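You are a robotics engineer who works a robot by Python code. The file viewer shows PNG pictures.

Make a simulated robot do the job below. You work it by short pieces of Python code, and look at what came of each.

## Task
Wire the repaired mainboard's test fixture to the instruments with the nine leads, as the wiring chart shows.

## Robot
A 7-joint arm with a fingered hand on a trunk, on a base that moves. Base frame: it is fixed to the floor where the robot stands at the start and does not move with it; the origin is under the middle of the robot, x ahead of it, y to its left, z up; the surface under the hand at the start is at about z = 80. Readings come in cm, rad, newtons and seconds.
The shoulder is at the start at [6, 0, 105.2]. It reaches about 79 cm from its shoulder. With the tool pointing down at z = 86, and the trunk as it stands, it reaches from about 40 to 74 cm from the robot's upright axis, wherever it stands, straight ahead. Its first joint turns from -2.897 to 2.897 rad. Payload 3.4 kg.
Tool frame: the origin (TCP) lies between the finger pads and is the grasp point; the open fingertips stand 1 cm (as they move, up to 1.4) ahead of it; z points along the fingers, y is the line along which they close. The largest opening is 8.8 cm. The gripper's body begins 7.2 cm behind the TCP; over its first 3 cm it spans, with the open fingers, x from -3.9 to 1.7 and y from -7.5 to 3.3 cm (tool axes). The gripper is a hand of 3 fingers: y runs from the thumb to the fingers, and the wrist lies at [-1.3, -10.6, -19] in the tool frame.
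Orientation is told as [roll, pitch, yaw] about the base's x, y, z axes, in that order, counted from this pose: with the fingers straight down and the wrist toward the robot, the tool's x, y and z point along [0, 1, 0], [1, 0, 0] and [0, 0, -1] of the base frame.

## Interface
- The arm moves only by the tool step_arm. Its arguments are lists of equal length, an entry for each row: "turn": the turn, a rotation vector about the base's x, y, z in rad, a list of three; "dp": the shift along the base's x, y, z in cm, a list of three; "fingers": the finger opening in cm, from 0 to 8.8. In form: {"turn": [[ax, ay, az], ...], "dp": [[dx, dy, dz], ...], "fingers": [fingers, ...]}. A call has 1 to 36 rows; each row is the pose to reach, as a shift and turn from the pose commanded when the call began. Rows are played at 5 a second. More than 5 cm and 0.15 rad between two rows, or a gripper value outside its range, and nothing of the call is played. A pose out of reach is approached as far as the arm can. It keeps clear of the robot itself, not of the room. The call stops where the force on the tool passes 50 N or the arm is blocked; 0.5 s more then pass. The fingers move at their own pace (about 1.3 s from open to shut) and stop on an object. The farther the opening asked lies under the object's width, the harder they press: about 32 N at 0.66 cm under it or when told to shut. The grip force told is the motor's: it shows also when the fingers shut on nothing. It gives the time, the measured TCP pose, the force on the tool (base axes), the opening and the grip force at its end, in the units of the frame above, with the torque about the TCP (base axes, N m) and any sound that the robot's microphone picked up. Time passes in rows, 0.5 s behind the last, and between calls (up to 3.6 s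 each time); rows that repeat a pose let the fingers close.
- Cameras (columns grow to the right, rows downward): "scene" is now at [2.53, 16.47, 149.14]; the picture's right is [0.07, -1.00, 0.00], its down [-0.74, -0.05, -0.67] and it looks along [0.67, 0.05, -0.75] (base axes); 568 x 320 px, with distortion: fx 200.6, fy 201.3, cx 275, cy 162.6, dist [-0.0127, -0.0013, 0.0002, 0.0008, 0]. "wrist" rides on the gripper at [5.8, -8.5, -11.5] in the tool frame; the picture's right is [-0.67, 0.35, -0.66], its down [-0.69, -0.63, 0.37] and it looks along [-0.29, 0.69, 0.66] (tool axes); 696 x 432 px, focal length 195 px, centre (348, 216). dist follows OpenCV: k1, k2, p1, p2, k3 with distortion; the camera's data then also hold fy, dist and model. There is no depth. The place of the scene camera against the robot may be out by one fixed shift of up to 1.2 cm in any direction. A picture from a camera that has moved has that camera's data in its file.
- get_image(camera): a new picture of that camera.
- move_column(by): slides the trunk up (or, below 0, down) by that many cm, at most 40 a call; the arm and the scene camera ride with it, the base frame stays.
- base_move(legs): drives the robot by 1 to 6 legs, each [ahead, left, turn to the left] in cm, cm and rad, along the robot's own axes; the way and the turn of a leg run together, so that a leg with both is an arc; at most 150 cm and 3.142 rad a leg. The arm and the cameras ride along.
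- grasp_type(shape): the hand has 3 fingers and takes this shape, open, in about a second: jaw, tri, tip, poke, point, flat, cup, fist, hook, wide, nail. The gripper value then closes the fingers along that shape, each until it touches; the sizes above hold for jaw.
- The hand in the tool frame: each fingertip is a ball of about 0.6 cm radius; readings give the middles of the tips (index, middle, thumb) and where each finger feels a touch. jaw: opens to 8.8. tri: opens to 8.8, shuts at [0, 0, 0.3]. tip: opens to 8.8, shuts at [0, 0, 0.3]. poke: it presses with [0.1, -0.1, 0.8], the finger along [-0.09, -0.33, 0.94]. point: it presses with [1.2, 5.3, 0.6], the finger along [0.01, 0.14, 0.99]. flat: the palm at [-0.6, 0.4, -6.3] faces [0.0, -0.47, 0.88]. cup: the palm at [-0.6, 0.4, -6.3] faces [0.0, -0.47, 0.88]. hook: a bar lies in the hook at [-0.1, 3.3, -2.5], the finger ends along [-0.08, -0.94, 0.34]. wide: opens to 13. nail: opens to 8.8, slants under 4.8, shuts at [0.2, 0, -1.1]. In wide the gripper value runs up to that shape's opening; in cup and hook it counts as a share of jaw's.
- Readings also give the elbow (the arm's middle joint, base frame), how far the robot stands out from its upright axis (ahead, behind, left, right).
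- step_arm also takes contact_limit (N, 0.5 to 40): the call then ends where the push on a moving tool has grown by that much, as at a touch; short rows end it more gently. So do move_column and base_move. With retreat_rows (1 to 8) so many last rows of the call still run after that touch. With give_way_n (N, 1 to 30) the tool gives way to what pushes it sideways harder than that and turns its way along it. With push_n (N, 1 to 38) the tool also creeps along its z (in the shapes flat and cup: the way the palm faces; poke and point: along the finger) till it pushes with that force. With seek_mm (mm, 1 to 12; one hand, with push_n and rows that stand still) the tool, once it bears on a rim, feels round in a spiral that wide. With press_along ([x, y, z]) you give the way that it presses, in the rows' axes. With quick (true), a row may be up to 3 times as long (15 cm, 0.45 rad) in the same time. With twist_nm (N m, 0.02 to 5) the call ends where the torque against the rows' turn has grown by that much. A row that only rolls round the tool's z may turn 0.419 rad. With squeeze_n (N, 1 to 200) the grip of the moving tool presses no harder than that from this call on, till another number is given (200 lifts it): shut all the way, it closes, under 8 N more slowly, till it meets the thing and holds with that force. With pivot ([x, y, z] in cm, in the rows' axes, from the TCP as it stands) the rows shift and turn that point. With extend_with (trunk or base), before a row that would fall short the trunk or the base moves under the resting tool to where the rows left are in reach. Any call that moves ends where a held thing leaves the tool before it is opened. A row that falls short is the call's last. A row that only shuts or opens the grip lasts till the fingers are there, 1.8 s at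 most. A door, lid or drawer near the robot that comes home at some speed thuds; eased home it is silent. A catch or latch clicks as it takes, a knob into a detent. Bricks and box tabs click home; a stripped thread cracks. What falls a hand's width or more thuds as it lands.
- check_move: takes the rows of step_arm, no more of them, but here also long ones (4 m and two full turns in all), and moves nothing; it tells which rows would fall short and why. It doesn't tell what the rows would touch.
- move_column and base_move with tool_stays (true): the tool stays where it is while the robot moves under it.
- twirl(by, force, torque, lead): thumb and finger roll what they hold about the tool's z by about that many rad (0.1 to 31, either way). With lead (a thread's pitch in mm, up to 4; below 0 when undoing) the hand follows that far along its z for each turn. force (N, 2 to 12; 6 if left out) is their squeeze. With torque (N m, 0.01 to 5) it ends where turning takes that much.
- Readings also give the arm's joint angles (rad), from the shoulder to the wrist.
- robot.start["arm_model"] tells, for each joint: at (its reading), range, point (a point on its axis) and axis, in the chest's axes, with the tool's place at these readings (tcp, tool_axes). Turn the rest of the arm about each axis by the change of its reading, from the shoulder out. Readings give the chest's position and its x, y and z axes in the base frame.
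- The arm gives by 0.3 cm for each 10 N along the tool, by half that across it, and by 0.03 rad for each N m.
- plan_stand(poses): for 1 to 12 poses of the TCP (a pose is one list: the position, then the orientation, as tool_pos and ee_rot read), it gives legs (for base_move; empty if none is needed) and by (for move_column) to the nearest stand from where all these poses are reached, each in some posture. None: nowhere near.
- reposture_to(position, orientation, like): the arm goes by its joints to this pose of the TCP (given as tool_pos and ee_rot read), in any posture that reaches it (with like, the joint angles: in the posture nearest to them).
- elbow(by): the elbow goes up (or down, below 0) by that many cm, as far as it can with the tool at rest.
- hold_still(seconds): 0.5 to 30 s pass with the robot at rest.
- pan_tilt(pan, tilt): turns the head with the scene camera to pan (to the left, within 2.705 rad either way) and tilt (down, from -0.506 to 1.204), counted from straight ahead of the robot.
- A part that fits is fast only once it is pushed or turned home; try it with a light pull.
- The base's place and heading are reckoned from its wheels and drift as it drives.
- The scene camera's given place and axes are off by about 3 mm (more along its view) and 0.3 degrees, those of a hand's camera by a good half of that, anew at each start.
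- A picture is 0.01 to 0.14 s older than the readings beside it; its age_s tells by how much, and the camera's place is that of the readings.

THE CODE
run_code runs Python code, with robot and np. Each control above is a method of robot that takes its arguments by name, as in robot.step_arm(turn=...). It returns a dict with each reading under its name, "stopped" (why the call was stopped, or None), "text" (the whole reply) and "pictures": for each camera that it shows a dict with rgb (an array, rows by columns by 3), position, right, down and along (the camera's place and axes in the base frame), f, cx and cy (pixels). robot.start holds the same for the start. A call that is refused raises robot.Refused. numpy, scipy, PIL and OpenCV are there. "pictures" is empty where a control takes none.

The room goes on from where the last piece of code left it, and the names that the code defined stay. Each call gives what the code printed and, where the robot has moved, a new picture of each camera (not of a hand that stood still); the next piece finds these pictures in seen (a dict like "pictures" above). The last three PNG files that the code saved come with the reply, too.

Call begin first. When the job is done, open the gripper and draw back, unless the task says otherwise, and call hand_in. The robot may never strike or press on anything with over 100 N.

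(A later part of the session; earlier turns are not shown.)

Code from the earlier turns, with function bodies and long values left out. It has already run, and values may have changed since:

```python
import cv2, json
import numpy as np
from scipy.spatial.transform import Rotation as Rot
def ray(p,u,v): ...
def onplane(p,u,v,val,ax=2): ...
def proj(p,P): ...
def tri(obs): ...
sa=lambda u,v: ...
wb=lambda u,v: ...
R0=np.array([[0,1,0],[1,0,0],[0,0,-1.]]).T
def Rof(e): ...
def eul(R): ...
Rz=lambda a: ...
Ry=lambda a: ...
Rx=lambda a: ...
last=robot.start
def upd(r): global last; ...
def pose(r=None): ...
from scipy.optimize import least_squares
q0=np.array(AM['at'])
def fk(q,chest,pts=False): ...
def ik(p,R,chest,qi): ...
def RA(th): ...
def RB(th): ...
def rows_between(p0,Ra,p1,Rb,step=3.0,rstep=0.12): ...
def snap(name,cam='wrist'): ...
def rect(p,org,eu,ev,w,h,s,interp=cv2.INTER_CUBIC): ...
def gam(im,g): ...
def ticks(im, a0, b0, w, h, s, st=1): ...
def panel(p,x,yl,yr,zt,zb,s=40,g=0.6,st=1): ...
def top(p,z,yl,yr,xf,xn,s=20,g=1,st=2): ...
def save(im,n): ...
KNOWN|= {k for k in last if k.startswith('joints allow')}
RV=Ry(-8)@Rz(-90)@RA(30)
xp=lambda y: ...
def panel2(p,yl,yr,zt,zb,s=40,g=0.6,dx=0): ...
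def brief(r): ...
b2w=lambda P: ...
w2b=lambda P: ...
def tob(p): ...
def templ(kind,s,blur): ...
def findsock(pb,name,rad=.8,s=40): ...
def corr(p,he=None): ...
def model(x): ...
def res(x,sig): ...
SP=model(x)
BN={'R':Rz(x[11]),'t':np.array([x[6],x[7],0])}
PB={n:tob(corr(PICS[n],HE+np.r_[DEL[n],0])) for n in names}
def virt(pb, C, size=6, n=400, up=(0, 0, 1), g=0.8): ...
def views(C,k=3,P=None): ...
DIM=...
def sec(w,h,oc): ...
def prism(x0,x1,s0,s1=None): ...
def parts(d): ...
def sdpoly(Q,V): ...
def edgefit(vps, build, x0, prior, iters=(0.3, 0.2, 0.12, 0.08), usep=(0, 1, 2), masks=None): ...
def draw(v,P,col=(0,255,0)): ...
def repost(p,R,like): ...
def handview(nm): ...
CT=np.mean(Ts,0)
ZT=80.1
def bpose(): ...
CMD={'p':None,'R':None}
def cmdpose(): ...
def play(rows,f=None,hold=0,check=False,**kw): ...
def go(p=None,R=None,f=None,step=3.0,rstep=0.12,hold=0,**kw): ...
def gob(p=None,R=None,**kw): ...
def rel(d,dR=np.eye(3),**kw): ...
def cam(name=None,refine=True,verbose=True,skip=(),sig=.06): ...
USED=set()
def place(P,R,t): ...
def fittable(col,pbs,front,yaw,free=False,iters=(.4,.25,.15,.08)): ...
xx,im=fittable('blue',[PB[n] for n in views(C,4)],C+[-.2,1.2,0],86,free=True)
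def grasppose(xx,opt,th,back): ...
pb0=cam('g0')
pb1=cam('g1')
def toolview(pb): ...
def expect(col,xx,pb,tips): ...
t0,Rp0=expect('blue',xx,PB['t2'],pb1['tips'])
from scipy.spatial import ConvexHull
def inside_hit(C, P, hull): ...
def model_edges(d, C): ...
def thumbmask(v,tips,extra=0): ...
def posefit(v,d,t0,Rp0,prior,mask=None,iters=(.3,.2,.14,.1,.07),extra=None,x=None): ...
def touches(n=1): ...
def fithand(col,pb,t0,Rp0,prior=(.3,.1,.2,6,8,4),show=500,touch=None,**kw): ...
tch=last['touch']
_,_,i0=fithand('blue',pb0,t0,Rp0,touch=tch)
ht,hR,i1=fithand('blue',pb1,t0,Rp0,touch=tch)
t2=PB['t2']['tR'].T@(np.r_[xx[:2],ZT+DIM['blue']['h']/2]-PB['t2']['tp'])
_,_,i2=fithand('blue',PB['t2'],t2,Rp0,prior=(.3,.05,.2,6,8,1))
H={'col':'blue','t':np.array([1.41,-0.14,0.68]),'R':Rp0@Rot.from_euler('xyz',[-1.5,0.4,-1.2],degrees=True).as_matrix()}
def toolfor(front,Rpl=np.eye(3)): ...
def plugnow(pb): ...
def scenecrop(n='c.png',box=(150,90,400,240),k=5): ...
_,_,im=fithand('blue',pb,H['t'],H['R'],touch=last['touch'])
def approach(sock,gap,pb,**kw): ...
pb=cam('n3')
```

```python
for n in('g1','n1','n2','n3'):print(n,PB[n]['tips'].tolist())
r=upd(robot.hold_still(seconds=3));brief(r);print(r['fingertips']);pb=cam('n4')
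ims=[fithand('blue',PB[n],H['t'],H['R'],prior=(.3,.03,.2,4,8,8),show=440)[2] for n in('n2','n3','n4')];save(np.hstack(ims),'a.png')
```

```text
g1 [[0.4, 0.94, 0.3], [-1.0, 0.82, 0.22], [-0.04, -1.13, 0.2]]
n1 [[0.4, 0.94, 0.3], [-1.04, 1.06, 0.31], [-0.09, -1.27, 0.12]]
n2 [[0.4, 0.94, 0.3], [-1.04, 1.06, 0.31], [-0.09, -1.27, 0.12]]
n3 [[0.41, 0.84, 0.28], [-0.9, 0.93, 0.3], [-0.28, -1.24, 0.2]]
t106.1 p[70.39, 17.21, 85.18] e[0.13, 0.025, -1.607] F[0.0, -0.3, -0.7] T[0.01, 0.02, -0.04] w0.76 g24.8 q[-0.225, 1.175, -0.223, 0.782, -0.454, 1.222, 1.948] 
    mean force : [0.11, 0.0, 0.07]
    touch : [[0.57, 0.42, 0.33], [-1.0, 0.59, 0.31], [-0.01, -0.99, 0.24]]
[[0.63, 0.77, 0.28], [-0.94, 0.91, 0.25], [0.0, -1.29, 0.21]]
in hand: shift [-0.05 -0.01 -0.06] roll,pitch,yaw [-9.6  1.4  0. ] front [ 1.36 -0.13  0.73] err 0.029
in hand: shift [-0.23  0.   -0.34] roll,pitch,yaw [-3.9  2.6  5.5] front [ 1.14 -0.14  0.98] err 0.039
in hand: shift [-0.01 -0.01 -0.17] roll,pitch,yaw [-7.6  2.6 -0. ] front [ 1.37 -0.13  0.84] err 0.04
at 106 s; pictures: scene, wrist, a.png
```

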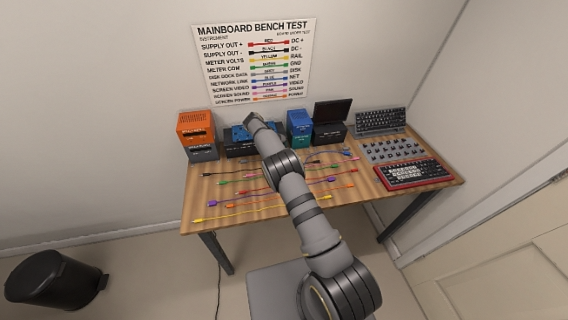

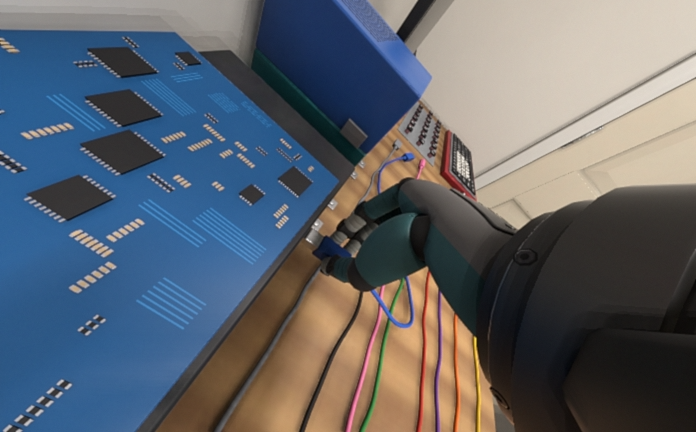

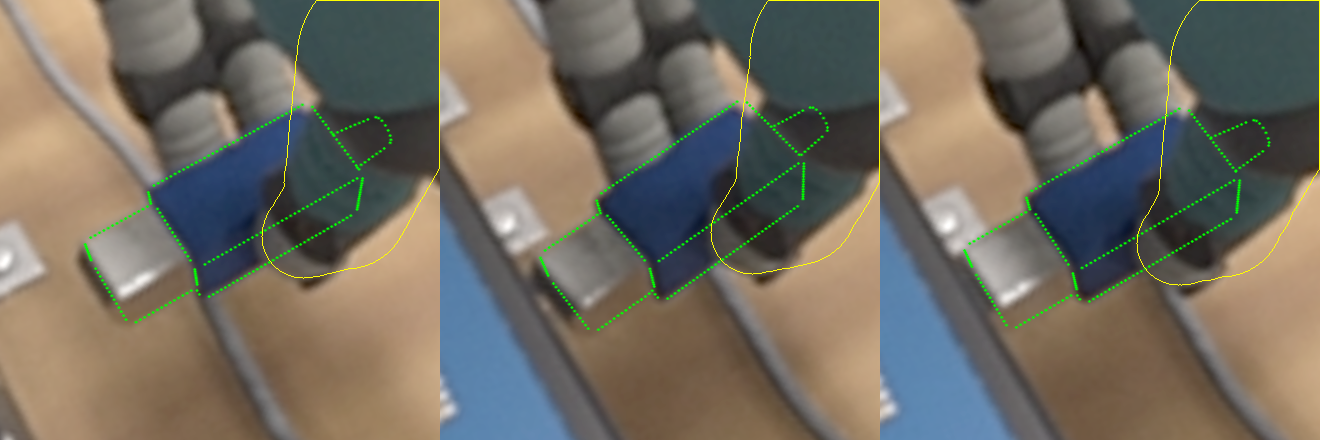

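```python
ims=[]
for i in range(6):
    r=upd(robot.hold_still(seconds=.5));pb=cam(refine=False);print(r['fingertips'],r['touch'],r['gripper_width'],r['gripper_force'])
    ims.append(fithand('blue',pb,H['t'],H['R'],prior=(.3,.03,.2,4,8,8),show=440)[2])
save(np.vstack([np.hstack(ims[:3]),np.hstack(ims[3:])]),'a.png')
```

```text
[[0.63, 0.77, 0.28], [-0.94, 0.91, 0.25], [0.0, -1.29, 0.21]] [[0.57, 0.45, 0.25], [-1.04, 0.55, 0.34], [-0.03, -0.99, 0.21]] 0.76 25.0
in hand: shift [-0.01 -0.01 -0.17] roll,pitch,yaw [-7.1  2.5 -0. ] front [ 1.37 -0.13  0.84] err 0.038
[[0.63, 0.77, 0.28], [-0.94, 0.91, 0.25], [0.0, -1.29, 0.21]] [[0.6, 0.49, 0.29], [-0.96, 0.59, 0.34], [-0.01, -1.04, 0.16]] 0.76 24.7
in hand: shift [-0.01 -0.01 -0.17] roll,pitch,yaw [-7.   2.4 -0.1] front [ 1.37 -0.13  0.84] err 0.04
[[0.63, 0.77, 0.28], [-0.94, 0.91, 0.25], [0.0, -1.29, 0.21]] [[0.55, 0.51, 0.29], [-1.01, 0.66, 0.31], [0.01, -1.08, 0.27]] 0.76 24.8
in hand: shift [-0.01 -0.01 -0.16] roll,pitch,yaw [-7.1  2.6 -0. ] front [ 1.37 -0.13  0.84] err 0.039
[[0.63, 0.77, 0.28], [-0.94, 0.91, 0.25], [0.0, -1.29, 0.21]] [[0.61, 0.55, 0.27], [-0.97, 0.73, 0.25], [0.1, -1.0, 0.15]] 0.76 24.8
in hand: shift [-0.01 -0.01 -0.17] roll,pitch,yaw [-8.1  2.8 -0. ] front [ 1.38 -0.13  0.84] err 0.038
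[[0.63, 0.77, 0.28], [-0.94, 0.91, 0.25], [0.0, -1.29, 0.21]] [[0.6, 0.48, 0.27], [-1.04, 0.53, 0.27], [-0.1, -0.96, 0.21]] 0.76 25.1
in hand: shift [-0.01 -0.01 -0.17] roll,pitch,yaw [-7.3  2.6 -0.1] front [ 1.37 -0.13  0.84] err 0.04
[[0.63, 0.77, 0.28], [-0.94, 0.91, 0.25], [0.0, -1.29, 0.21]] [[0.62, 0.53, 0.31], [-0.99, 0.56, 0.3], [-0.03, -1.03, 0.13]] 0.76 24.8
in hand: shift [-0.01 -0.01 -0.17] roll,pitch,yaw [-7.5  2.3  0.1] front [ 1.38 -0.13  0.84] err 0.038
at 109 s; pictures: scene, wrist, a.png
```

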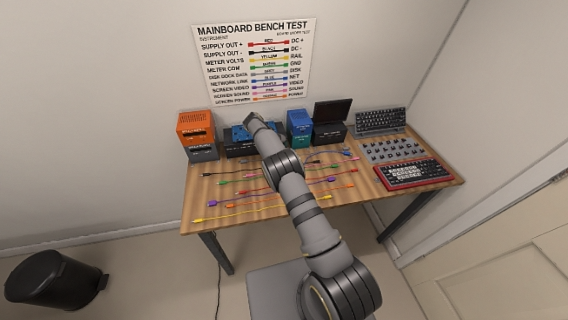

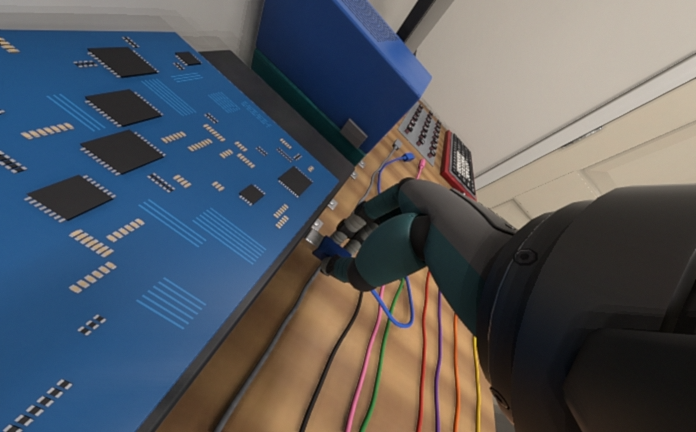

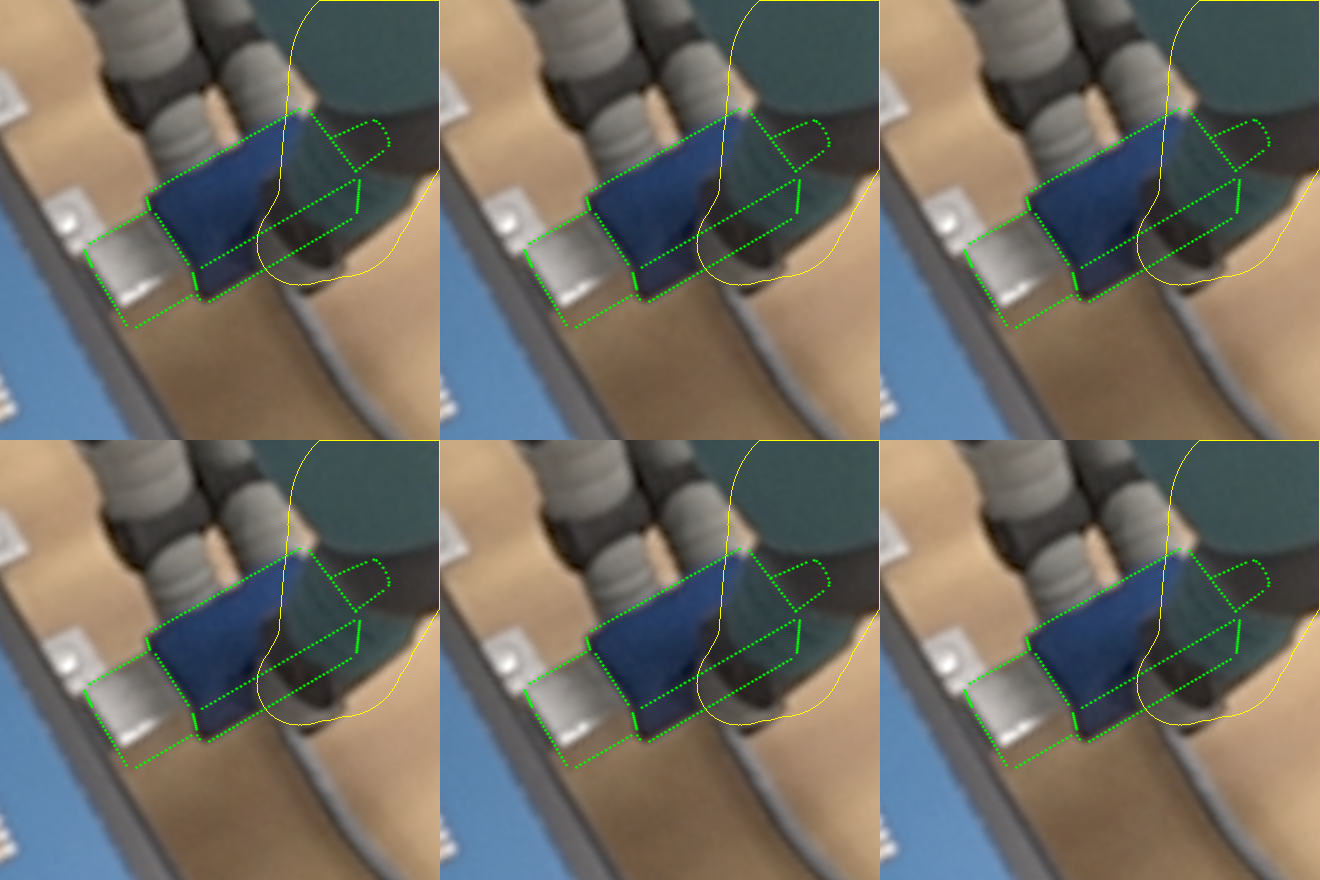

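```python
H['t']=np.array([1.43,-0.24,0.66])
rel([0,-0.1,0]);p0=bpose()[0]
r=rel([1.7,0,0],step=.1,contact_limit=5);brief(r);print(bpose()[0]-p0,BN['R'].T@r['contact_force']);pb=cam('n5');print(plugnow(pb))
save(virt(pb,pb['tp']+[1,0,0],8,700,up=(1,0,0),g=.6)[0],'a.png')
```

```text
STOPPED: stopped in row 10: the force on the tool changed by as much as was asked; the commanded pose now lies on the row's line, as far along as the tool got []
t112.3 p[71.18, 16.98, 85.1] e[0.128, 0.024, -1.61] F[-1.7, -1.1, 0.0] T[0.01, 0.05, -0.03] w0.83 g25.1 q[-0.208, 1.237, -0.22, 0.668, -0.447, 1.272, 1.922] STOP: stopped in row 10: the force on the tool changed by as much as was asked; the commanded pose now lies on the row's line, as far along as the tool got
    touch : [[0.65, 0.61, 0.33], [-0.8, 0.64, 0.25], [0.05, -0.92, 0.2]]
    stopped in row 10 : the force on the tool changed by as much as was asked; the commanded pose now lies on the row's line, as far along as the tool got
[ 0.851  0.009 -0.02 ] [-1.634 -1.196  0.   ]
(array([-0.958, 17.443, 84.54 ]), array([ 0.262,  0.26 , -0.306]))
at 112 s; pictures: scene, wrist, a.png
```

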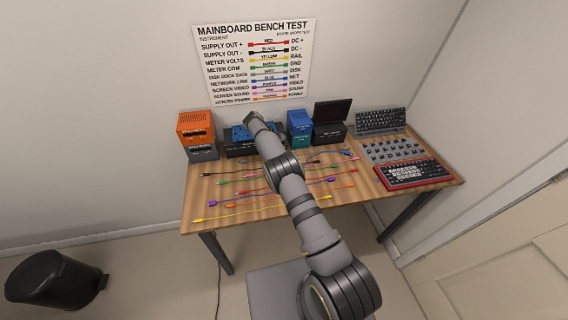

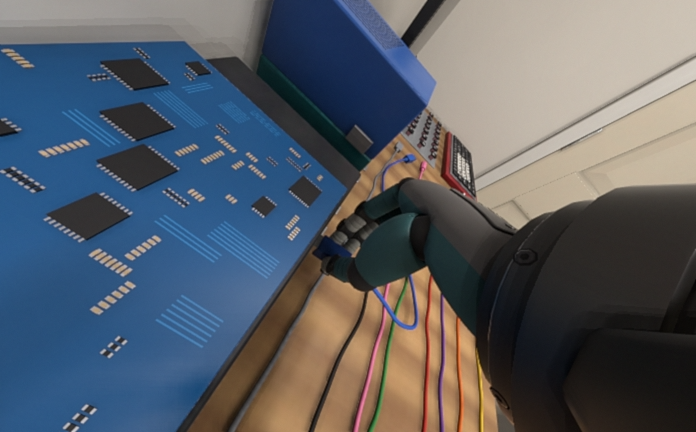

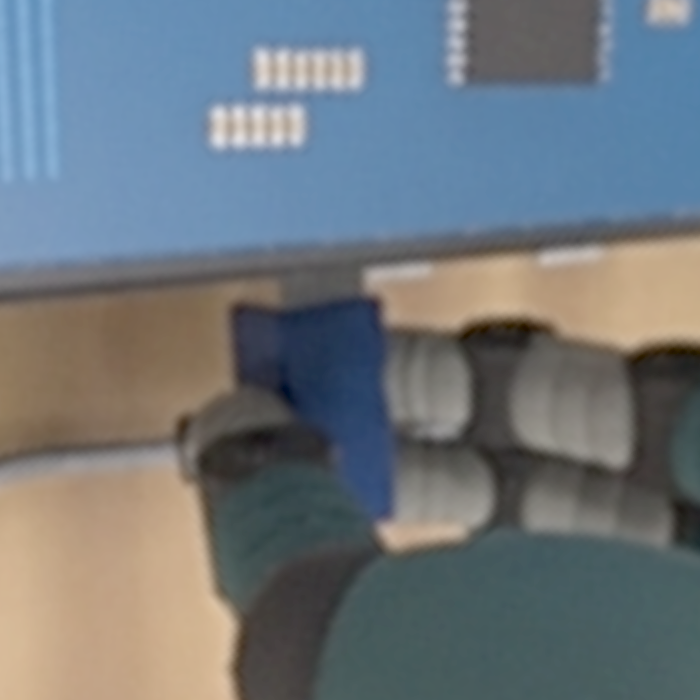

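```python
def seek(n=14,mm=3,rows=5):
    p0=bpose()[0];r=go(hold=rows-1,push_n=n,seek_mm=mm,press_along=(BN['R']@[1,0,0]).tolist());brief(r);print('went',bpose()[0]-p0,'F',BN['R'].T@r['contact_force']);return r
r=seek();pb=cam('n6');print(plugnow(pb))
save(virt(pb,pb['tp']+[1,0,0],8,700,up=(1,0,0),g=.6)[0],'a.png')
```

```text
t129.2 p[71.76, 17.05, 85.02] e[0.128, 0.024, -1.61] F[-5.1, 2.3, -0.2] T[-0.02, 0.02, -0.01] w0.72 g24.9 q[-0.19, 1.312, -0.225, 0.529, -0.428, 1.326, 1.888] 
    mean force : [-5.18, 0.62, -1.08]
    touch : [[0.29, 0.51, 0.26], [-1.0, 0.64, 0.26], [-0.26, -0.97, 0.17]]
    the tool went since the first touch : [0.64, -0.04, -0.05]
went [ 0.575  0.103 -0.08 ] F [-5.224  2.003 -0.2  ]
(array([-0.378, 17.37 , 84.543]), array([ 0.169,  0.249, -0.211]))
at 129 s; pictures: scene, wrist, a.png
```

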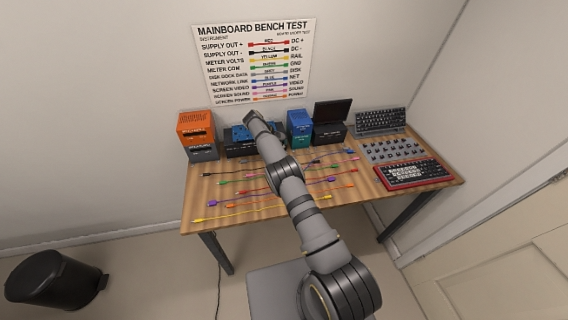

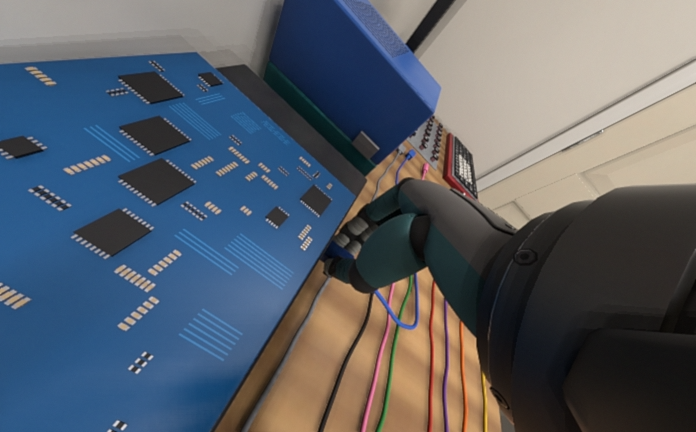

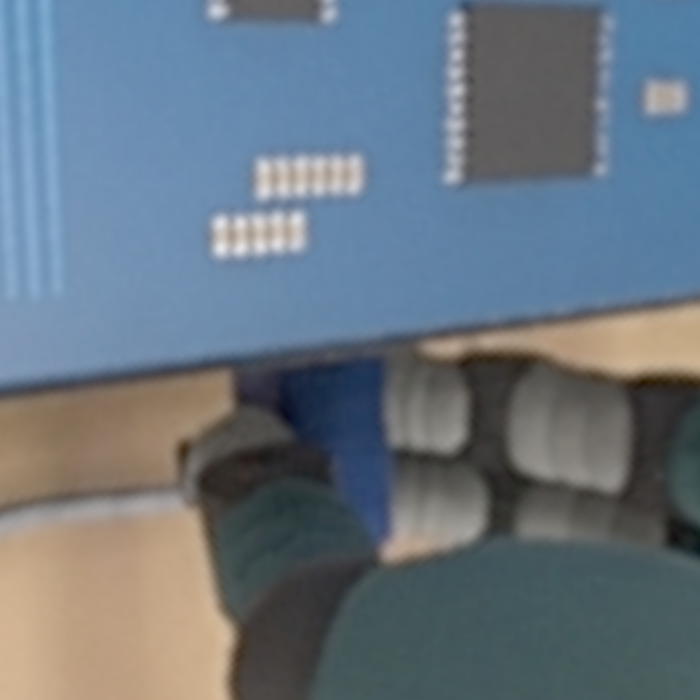

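```python
def F(r=None):
    r=r or last;return (BN['R'].T@np.array(r.get('mean force',r['contact_force']))).round(1)
def pushsteps(n,d=.15,fmax=20):
    for i in range(n):
        r=rel([d,0,0],hold=2);pb=cam(refine=False);tc=r.get('touch')
        print(i,'front',plugnow(pb)[0].round(2),'F',F(),'w',r['gripper_width'],'touch',tc,{k:r[k] for k in r if k not in KNOWN and k not in('touch','mean force')})
        if -F()[0]>fmax or r['stopped']:break
    return pb
pb=pushsteps(6,.15,16)
save(virt(pb,pb['tp']+[1,0,0],8,700,up=(1,0,0),g=.6)[0],'a.png')
```

```text
0 front [-0.16 17.3  84.57] F [-9.1  0.5 -0.3] w 0.72 touch [[0.15, 0.64, 0.27], [-0.91, 0.6, 0.33], [-0.3, -0.93, 0.27]] {}
1 front [-0.26 17.47 84.41] F [-10.8   0.5  -0.2] w 0.72 touch [[0.29, 0.63, 0.29], [-0.95, 0.7, 0.3], [-0.31, -0.87, 0.34]] {}
2 front [-0.12 17.34 84.62] F [-13.4  -0.9   0.3] w 0.69 touch [[0.53, 0.44, 0.29], [-1.12, 0.61, 0.33], [-0.31, -0.85, 0.24]] {}
3 front [-0.07 17.33 84.62] F [-17.   -1.4   1.4] w 0.69 touch [[0.56, 0.51, 0.29], [-1.12, 0.56, 0.3], [-0.38, -0.92, 0.25]] {}
at 133 s; pictures: scene, wrist, a.png
```

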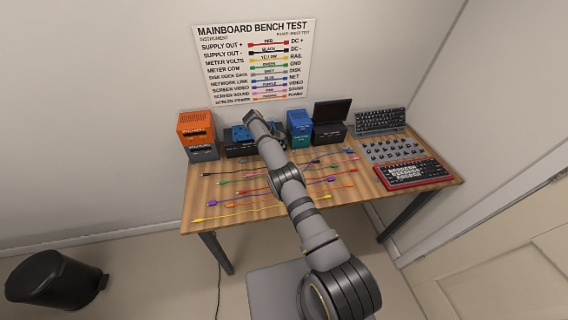

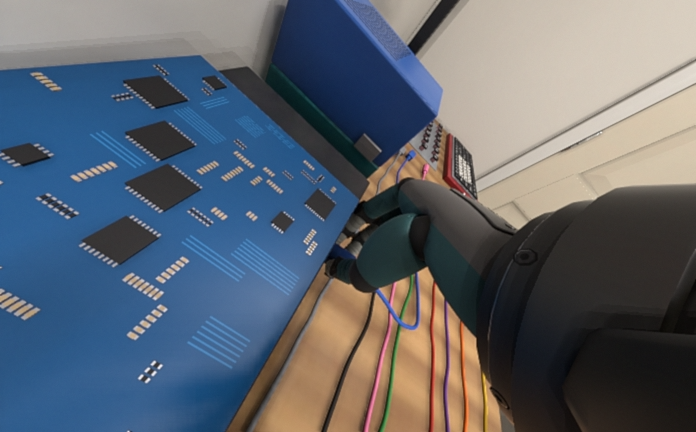

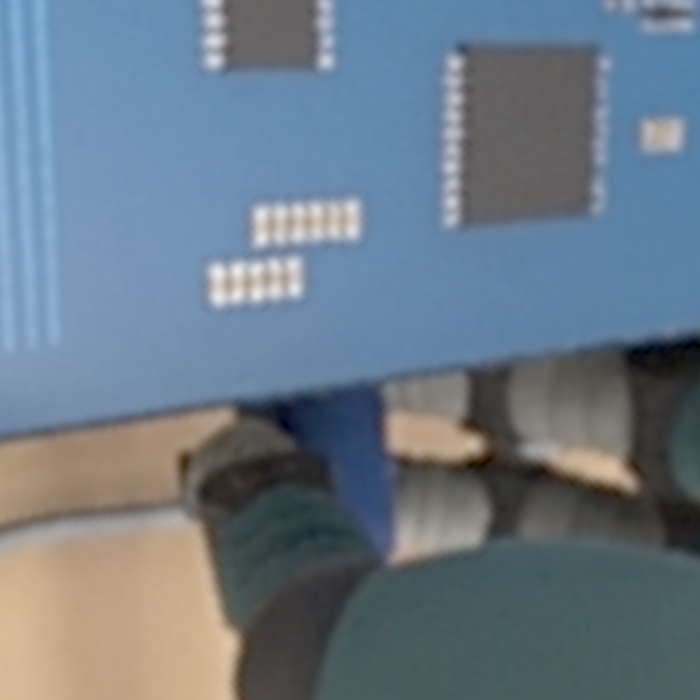

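```python
r=rel([-.6,0,0],step=.2,hold=2);print(F(),r['touch'],r['ft_torque'])
for d in([0,.25,0],[0,-.5,0],[0,.25,.25],[0,0,-.5],[0,0,.25]):
    r=rel(d,step=.15,hold=3);print(d,F(),r['touch'],r['ft_torque'])
pb=cam('n7',refine=False);print(plugnow(pb))
save(virt(pb,pb['tp']+[1,0,0],8,700,up=(1,0,0),g=.6)[0],'a.png')
```

```text
[-2.5  1.9 -0.6] [[0.38, 0.6, 0.3], [-0.9, 0.56, 0.29], [-0.17, -0.86, 0.19]] [-0.01, 0.01, 0.11]
[0, 0.25, 0] [-0.7 -0.2  0.6] [[0.41, 0.61, 0.31], [-0.87, 0.5, 0.26], [0.08, -0.91, 0.18]] [-0.04, -0.05, 0.07]
[0, -0.5, 0] [-2.2  6.   2. ] [[0.41, 0.53, 0.32], [-0.86, 0.47, 0.29], [-0.12, -1.02, 0.19]] [0.0, -0.03, 0.12]
[0, 0.25, 0.25] [-0.5  2.4 -1.5] [[0.45, 0.49, 0.34], [-0.94, 0.5, 0.3], [-0.09, -0.94, 0.22]] [0.04, -0.03, 0.04]
[0, 0, -0.5] [-1.2  2.   3.9] [[0.38, 0.57, 0.3], [-0.9, 0.48, 0.23], [-0.03, -1.02, 0.19]] [0.01, -0.05, 0.02]
[0, 0, 0.25] [-0.4  2.   1.4] [[0.46, 0.49, 0.19], [-0.95, 0.45, 0.32], [-0.08, -0.96, 0.18]] [-0.03, -0.03, 0.03]
(array([-0.227, 17.427, 84.44 ]), array([ 0.232,  0.178, -0.302]))
at 141 s; pictures: scene, wrist, a.png
```

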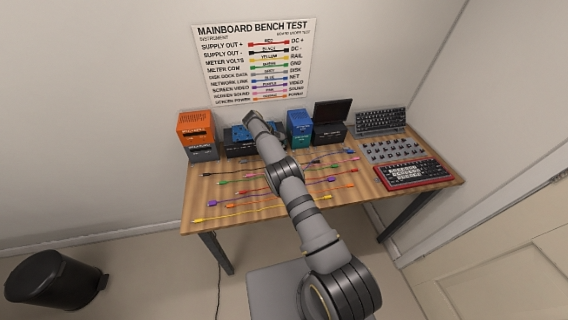

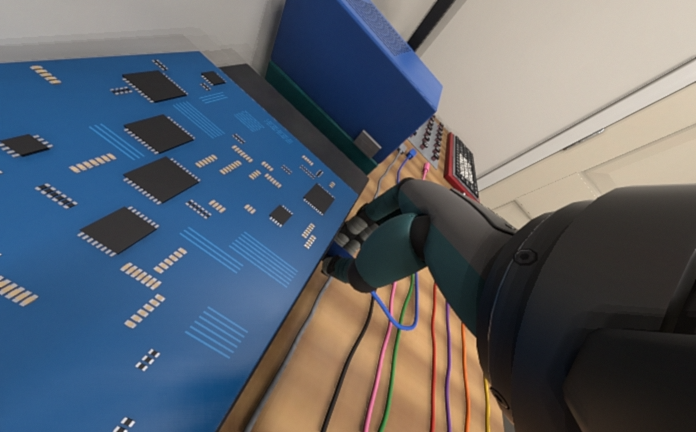

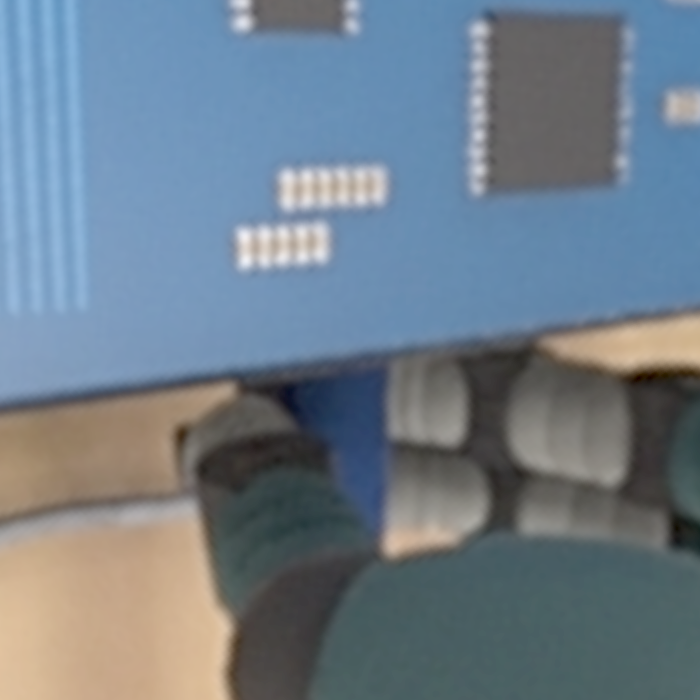

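```python
r=rel([0,.17,.08],hold=2);print(F())
pb=pushsteps(5,.15,14)
r=rel([-.45,0,0],step=.2,hold=2);print(F())
r=go(f=2.2,hold=5);brief(r)
brief(rel([-1.0,0,3.5],step=1))
brief(rel([-4,0,2],step=2))
brief(gob([-6,8,88],RV,f=1.0,hold=1));pb=cam('n8',skip=('NET',))
save(np.hstack([virt(pb,SP['NET']+[-1.5,0,0],8,700,g=.6)[0]]),'a.png')
```

```text
[-0.5  0.7  0.6]
0 front [-0.19 17.57 84.61] F [-1.3 -0.  -0.1] w 0.77 touch [[0.4, 0.65, 0.34], [-0.82, 0.53, 0.25], [-0.1, -1.01, 0.27]] {}
1 front [-0.07 17.53 84.45] F [-6.5 -0.3  0.1] w 0.73 touch [[0.33, 0.61, 0.32], [-1.04, 0.51, 0.29], [-0.01, -0.83, 0.24]] {}
2 front [-0.1  17.57 84.41] F [-8.8 -1.   0.7] w 0.72 touch [[0.39, 0.59, 0.24], [-1.03, 0.65, 0.23], [-0.22, -0.95, 0.16]] {}
3 front [ 0.15 17.5  84.45] F [-10.8  -1.    0.5] w 0.71 touch [[0.59, 0.57, 0.28], [-1.08, 0.63, 0.3], [-0.08, -0.87, 0.12]] {'heard': 'snap'}
4 front [ 0.14 17.5  84.45] F [-9.7 -0.3 -0.1] w 0.72 touch [[0.36, 0.52, 0.34], [-0.9, 0.62, 0.39], [-0.07, -0.96, 0.19]] {}
[-3.2  0.8  0.1]
t149.7 p[72.11, 17.12, 84.98] e[0.128, 0.023, -1.612] F[0.2, -0.2, -0.5] T[-0.01, -0.01, -0.05] w2.11 g0.1 q[-0.182, 1.361, -0.223, 0.436, -0.422, 1.365, 1.878] 
    mean force : [-0.63, 0.09, 0.17]
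t151.1 p[71.28, 17.21, 88.47] e[0.132, 0.023, -1.61] F[0.4, 0.5, -0.6] T[-0.03, 0.02, -0.01] w2.11 g0.0 q[-0.213, 1.183, -0.234, 0.654, -0.428, 1.325, 1.885] 
t152.3 p[67.3, 17.5, 90.45] e[0.132, 0.023, -1.61] F[0.2, -0.3, 0.3] T[-0.04, -0.02, -0.03] w2.11 g0.1 q[-0.293, 0.918, -0.264, 1.079, -0.457, 1.194, 1.96] 
t155.7 p[66.69, 8.27, 88.0] e[-0.522, -0.135, -0.059] F[-0.2, -1.3, 0.5] T[0.03, -0.01, 0.0] w0.9 g0.0 q[-0.4, 0.75, -0.581, 1.724, -1.651, 0.148, 1.611] 
cam fix [0.071 0.113 0.019] ['SOUND', 'POWER'] rms 0.03
at 156 s; pictures: scene, wrist, a.png
```

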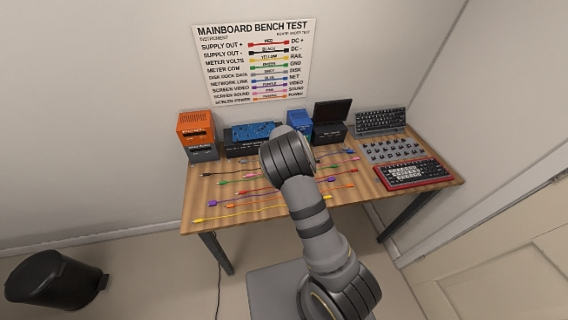

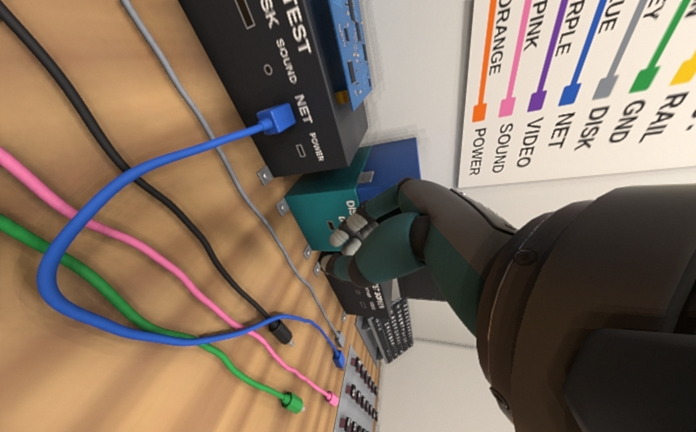

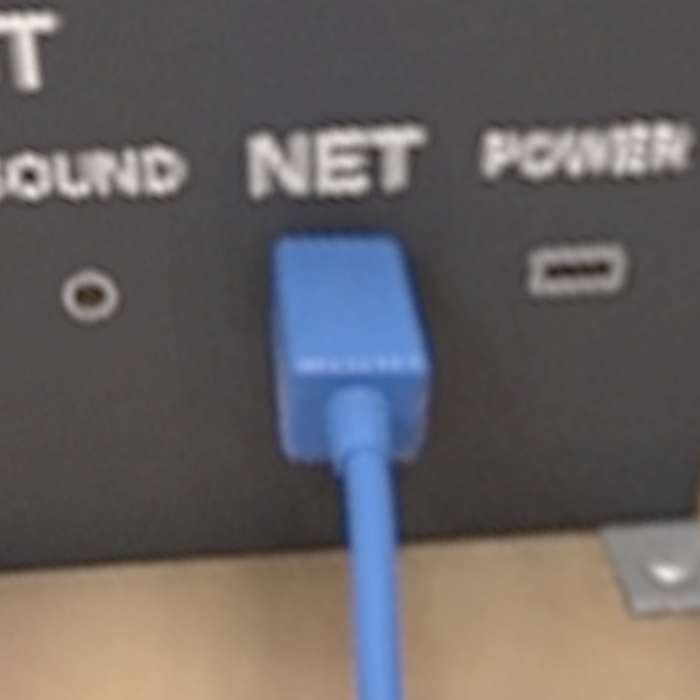

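```python
def seated(col,sock,pb,show=450,x0=0.):
    v=virt(pb,SP[sock]+[-1.6,0,0],6,show,g=.6)[1]
    x,R,t,im,er=posefit(v,DIM[col],SP[sock]+[x0,0,0],np.eye(3),(.5,.03,.03,2,2,2))
    print(col,sock,'gap',round(-t[0],2),'off',(t-SP[sock])[1:].round(2),'turn',x[3:].round(1),'err',round(er,3));return im
USED.add('NET');i0=seated('blue','NET',PB['n8'])
brief(gob([-9,0,92],RV))
brief(gob([-8,-10,87],Rz(-100)@RA(0),f=2.4,hold=1));pb=cam('br1')
save(np.hstack([i0]),'a.png');save(top(pb,80.6,12,-22,2,-26,36),'b.png');scenecrop()
```

```text
blue NET gap -0.01 off [0.04 0.01] turn [ 4.7 -1.6 -0.3] err 0.042
t157.0 p[63.21, 0.52, 92.04] e[-0.525, -0.135, -0.057] F[0.1, 0.4, -0.7] T[0.0, -0.01, 0.03] w0.9 g0.1 q[-0.098, 0.539, -0.429, 1.831, -2.086, 0.119, 1.773] 
t158.5 p[63.81, -9.52, 87.09] e[-0.004, 0.003, -0.231] F[-0.9, 0.4, 0.4] T[0.02, 0.0, 0.03] w2.26 g0.0 q[0.305, 0.916, -0.475, 1.267, -2.068, -0.604, 2.082] 
cam fix [ 0.019 -0.009 -0.001] ['DATA', 'sSOUND', 'sPOWER'] rms 0.03
at 158 s; pictures: scene, wrist, a.png, b.png, c.png
```

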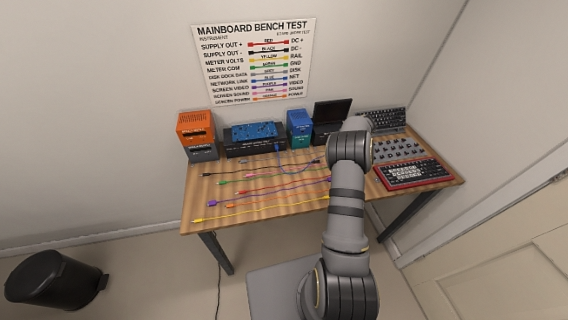

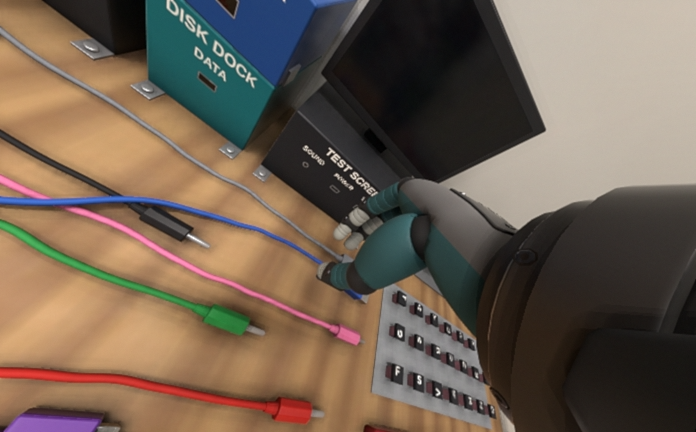

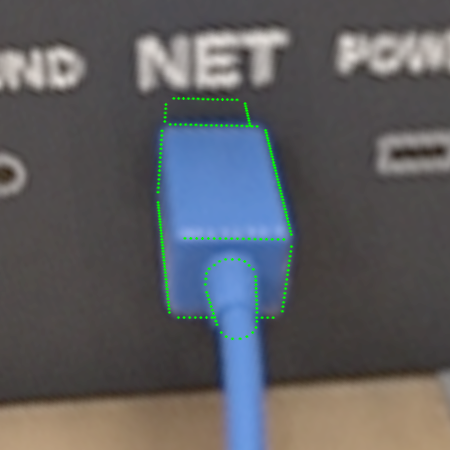

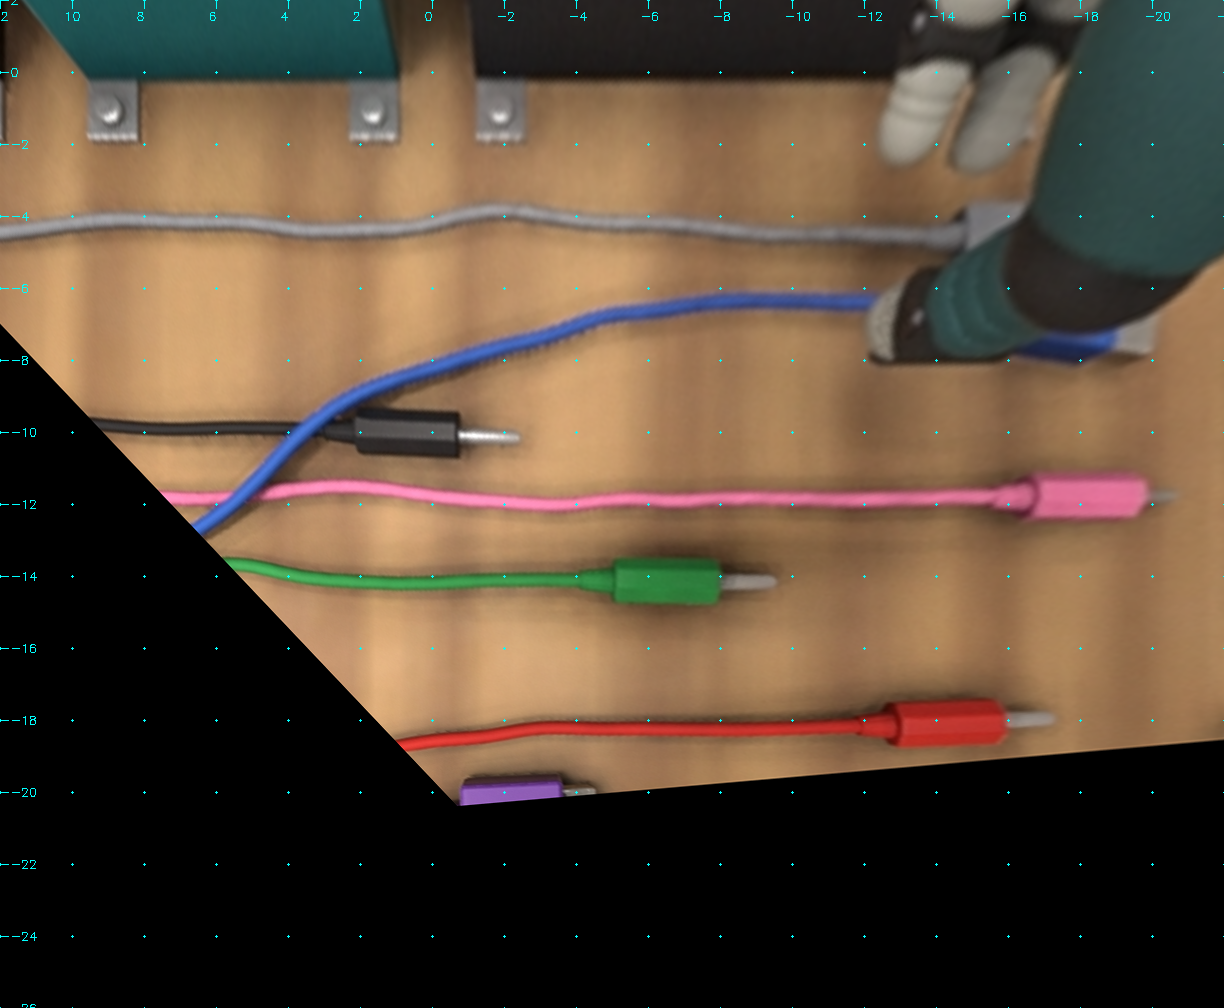

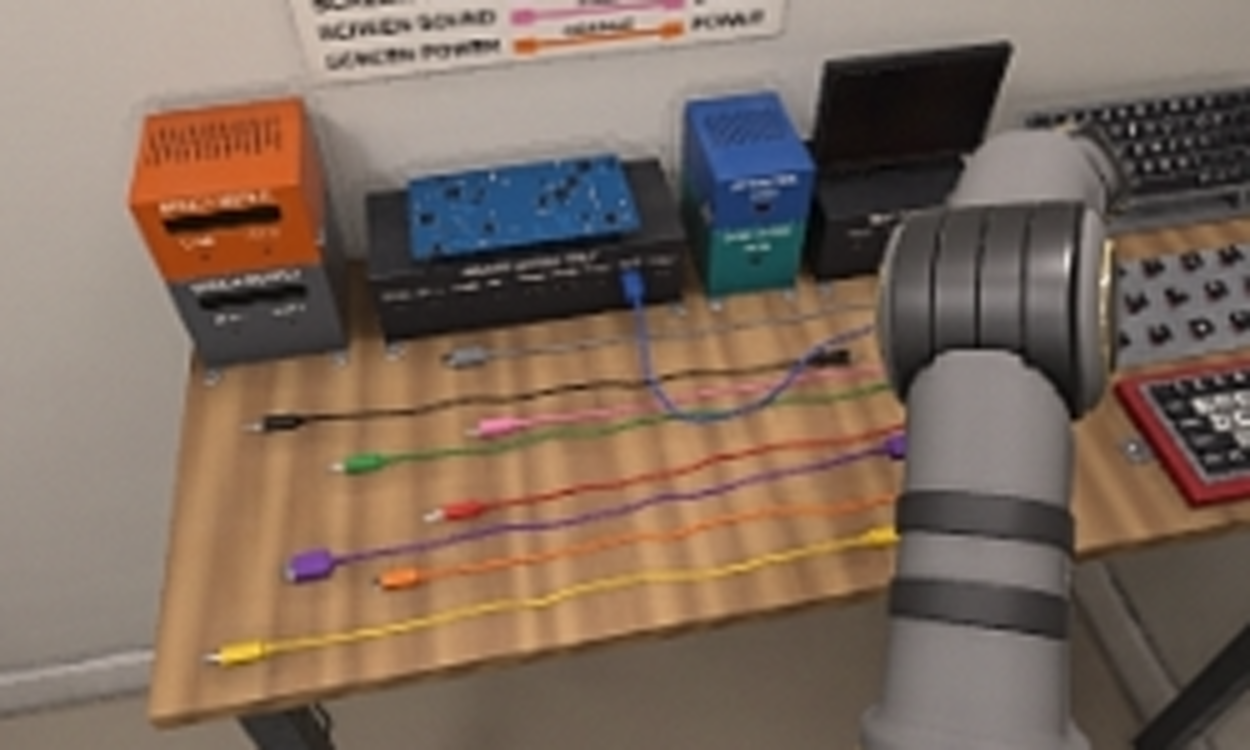

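```python
brief(gob([-9,0,95],R0))
r=upd(robot.base_move(legs=[[4,-14,0]]));brief(r);CMD['p']=None
repost(b2w([-14,-12,102]),BN['R']@R0,q0);CMD['p']=None
def register(name=None):
    p=robot.get_image(camera='wrist')['pictures']['wrist'];a=tob(corr(p));pb=cam(name,sig=1.)
    Ra=np.array([a['right'],a['down'],a['along']]).T;Rb=np.array([pb['right'],pb['down'],pb['along']]).T
    ang=np.degrees(Rot.from_matrix(Ra@Rb.T).as_rotvec());print('rot',ang)
    wp=b2w(a['position']);BN['R']=BN['R']@Rz(ang[2]*.7);t=wp-BN['R']@pb['position'];BN['t']=np.r_[t[:2],0];print('BN',BN['t'],np.degrees(np.arctan2(BN['R'][1,0],BN['R'][0,0])))
    return pb
brief(gob([-7,-16,89],Rz(-90)@RA(15),hold=1));pb=register('r1')
brief(gob([-6,-19.5,87.5],Rz(-90)@RA(5),hold=1));pb=cam('gr1')
save(top(pb,80.6,-6,-24,2,-14,60,st=1),'b.png')
```

```text
t160.0 p[63.31, 0.39, 94.93] e[-0.006, 0.003, -0.06] F[0.0, -0.1, -0.1] T[0.02, 0.0, 0.01] w2.26 g0.0 q[0.086, 0.6, -0.51, 1.517, -2.225, -0.639, 2.128] 
t161.4 p[67.09, -13.88, 94.98] e[-0.006, 0.003, -0.06] F[0.9, -0.2, 0.0] T[0.03, 0.02, -0.03] w2.26 g0.0 q[0.087, 0.6, -0.51, 1.515, -2.225, -0.642, 2.128] 
t165.1 p[57.72, -11.19, 102.04] e[0.001, 0.002, -0.057] F[0.5, 0.3, -0.8] T[-0.02, 0.01, 0.01] w2.26 g0.1 q[0.675, 0.115, 0.169, 1.883, 0.452, 0.604, -0.763] 
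t166.8 p[64.69, -15.62, 89.0] e[-0.257, -0.002, -0.058] F[0.1, 0.8, -0.4] T[-0.02, 0.03, 0.04] w2.26 g0.1 q[0.389, 0.552, -0.038, 1.74, 0.265, 0.166, -0.693] 
cam fix [0.057 0.13  0.083] ['sSOUND', 'sPOWER', 'sVIDEO'] rms 0.01
rot [-0.041  0.003  0.048]
BN [72.39  -0.203  0.   ] -3.2643440392729386
t167.8 p[65.57, -19.43, 87.4] e[-0.087, 0.001, -0.058] F[0.5, 0.3, 0.5] T[0.01, -0.02, 0.04] w2.26 g0.1 q[0.717, 0.71, 0.22, 1.534, 0.346, 0.328, -0.862] 
cam fix [-0.037  0.064  0.085] ['sSOUND', 'sPOWER', 'sVIDEO'] rms 0.06
at 168 s; pictures: scene, wrist, b.png
```

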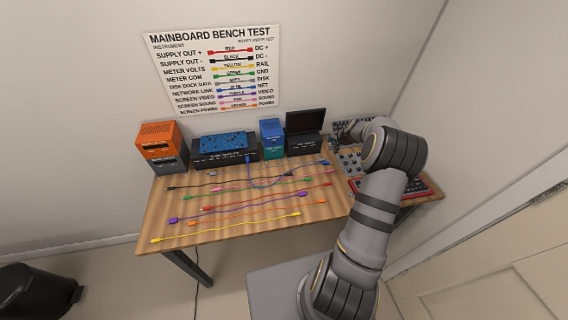

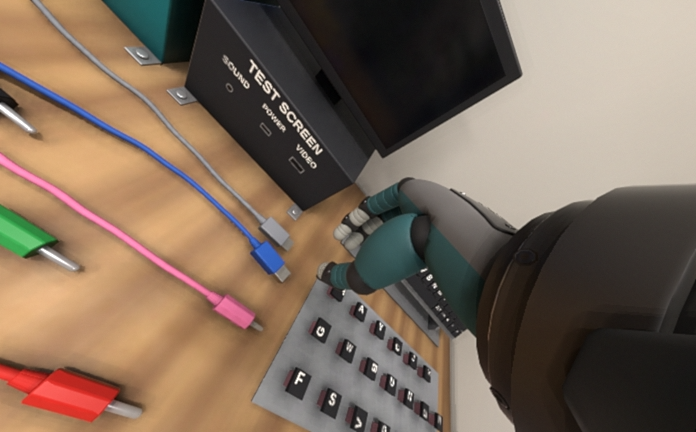

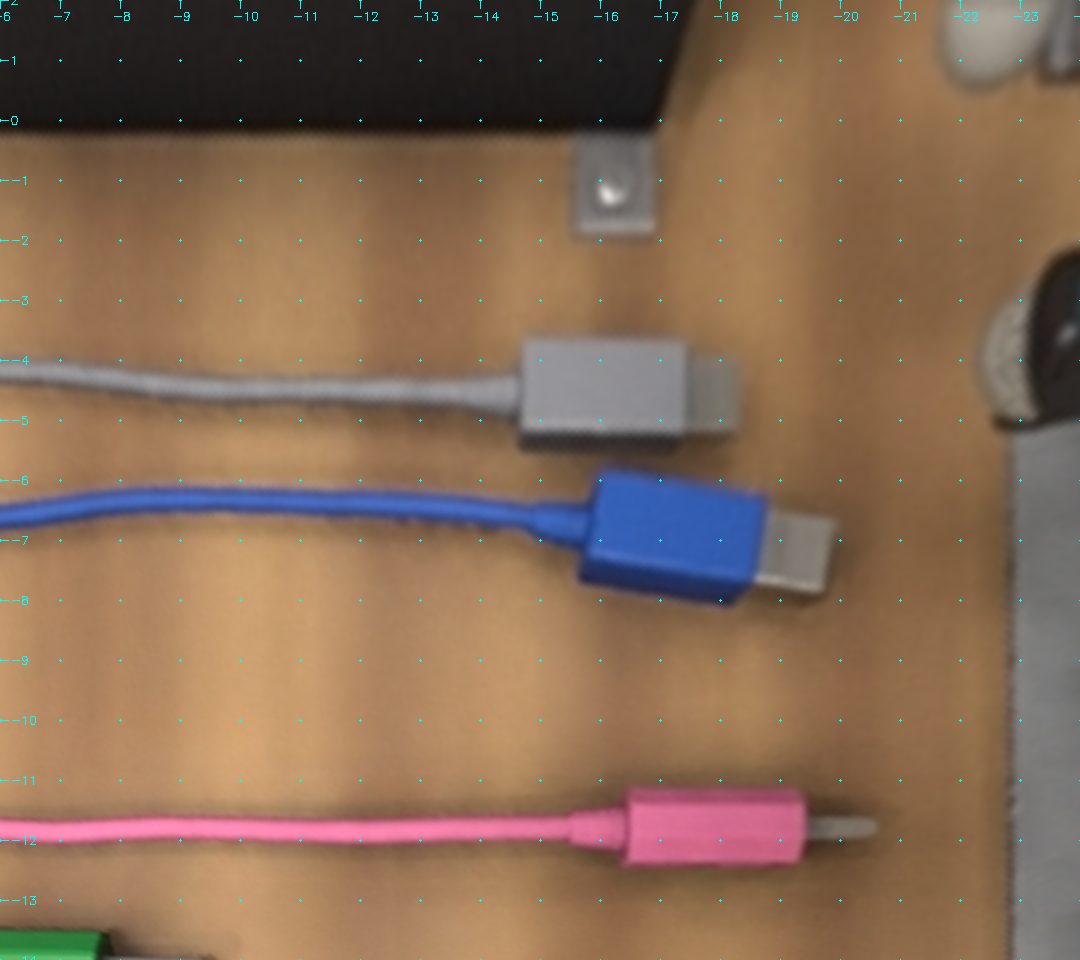

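```python
brief(gob([-12,-5,98],R0))
def drive(dx,dy):
    r=upd(robot.base_move(legs=[[dx,dy,0]]));CMD['p']=None;print('base',r['robot x, y, heading'],r['stopped'],r['stands out'])
drive(0,20)
brief(gob([-9,29,90],Rz(-90)@RA(15),hold=1));pb=register('r2')
brief(gob([-6.5,31,86.5],Rz(90)@RB(3),hold=1));pb=cam('gl1')
xg,im=fittable('grey',[pb],np.array([-3.3,34.55]),89,iters=(.2,.12,.08));save(im,'a.png')
save(top(pb,80.5,46,24,2,-16,45,st=1),'b.png')
```

```text
t169.7 p[60.33, -4.69, 97.83] e[-0.005, -0.002, -0.06] F[0.6, 0.9, 0.8] T[0.02, -0.02, -0.01] w2.26 g0.1 q[0.499, 0.161, 0.195, 1.97, 0.311, 0.4, -0.51] 
base [9.77, 26.32, -0.011] None [55.5, 27.8, 26.3, 26.2]
t173.4 p[65.12, 29.46, 90.06] e[-0.265, 0.0, -0.057] F[0.4, 0.9, 0.4] T[-0.01, 0.02, 0.01] w2.26 g0.1 q[-0.543, 0.478, -0.4, 1.866, -0.688, 0.318, 0.805] 
cam fix [-0.213  0.139 -0.056] ['RAIL', 'DC+', 'GND', 'DC-'] rms 0.05
rot [ 0.092 -0.009 -0.077]
BN [72.559 -0.368  0.   ] -3.3179943105098086
t174.8 p[67.9, 30.98, 86.43] e[0.053, -0.004, -0.058] F[0.2, 0.3, 0.6] T[0.02, 0.02, -0.02] w2.26 g0.1 q[-0.052, 0.579, 0.04, 1.785, -0.412, 0.141, 0.538] 
cam fix [ 0.027 -0.003  0.004] ['RAIL', 'DC+', 'GND'] rms 0.07
grey front [-3.268 34.543] z 79.99 yaw 88.8 dims [1.5  0.85 0.9 ] err 0.005
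at 175 s; pictures: scene, wrist, a.png, b.png
```

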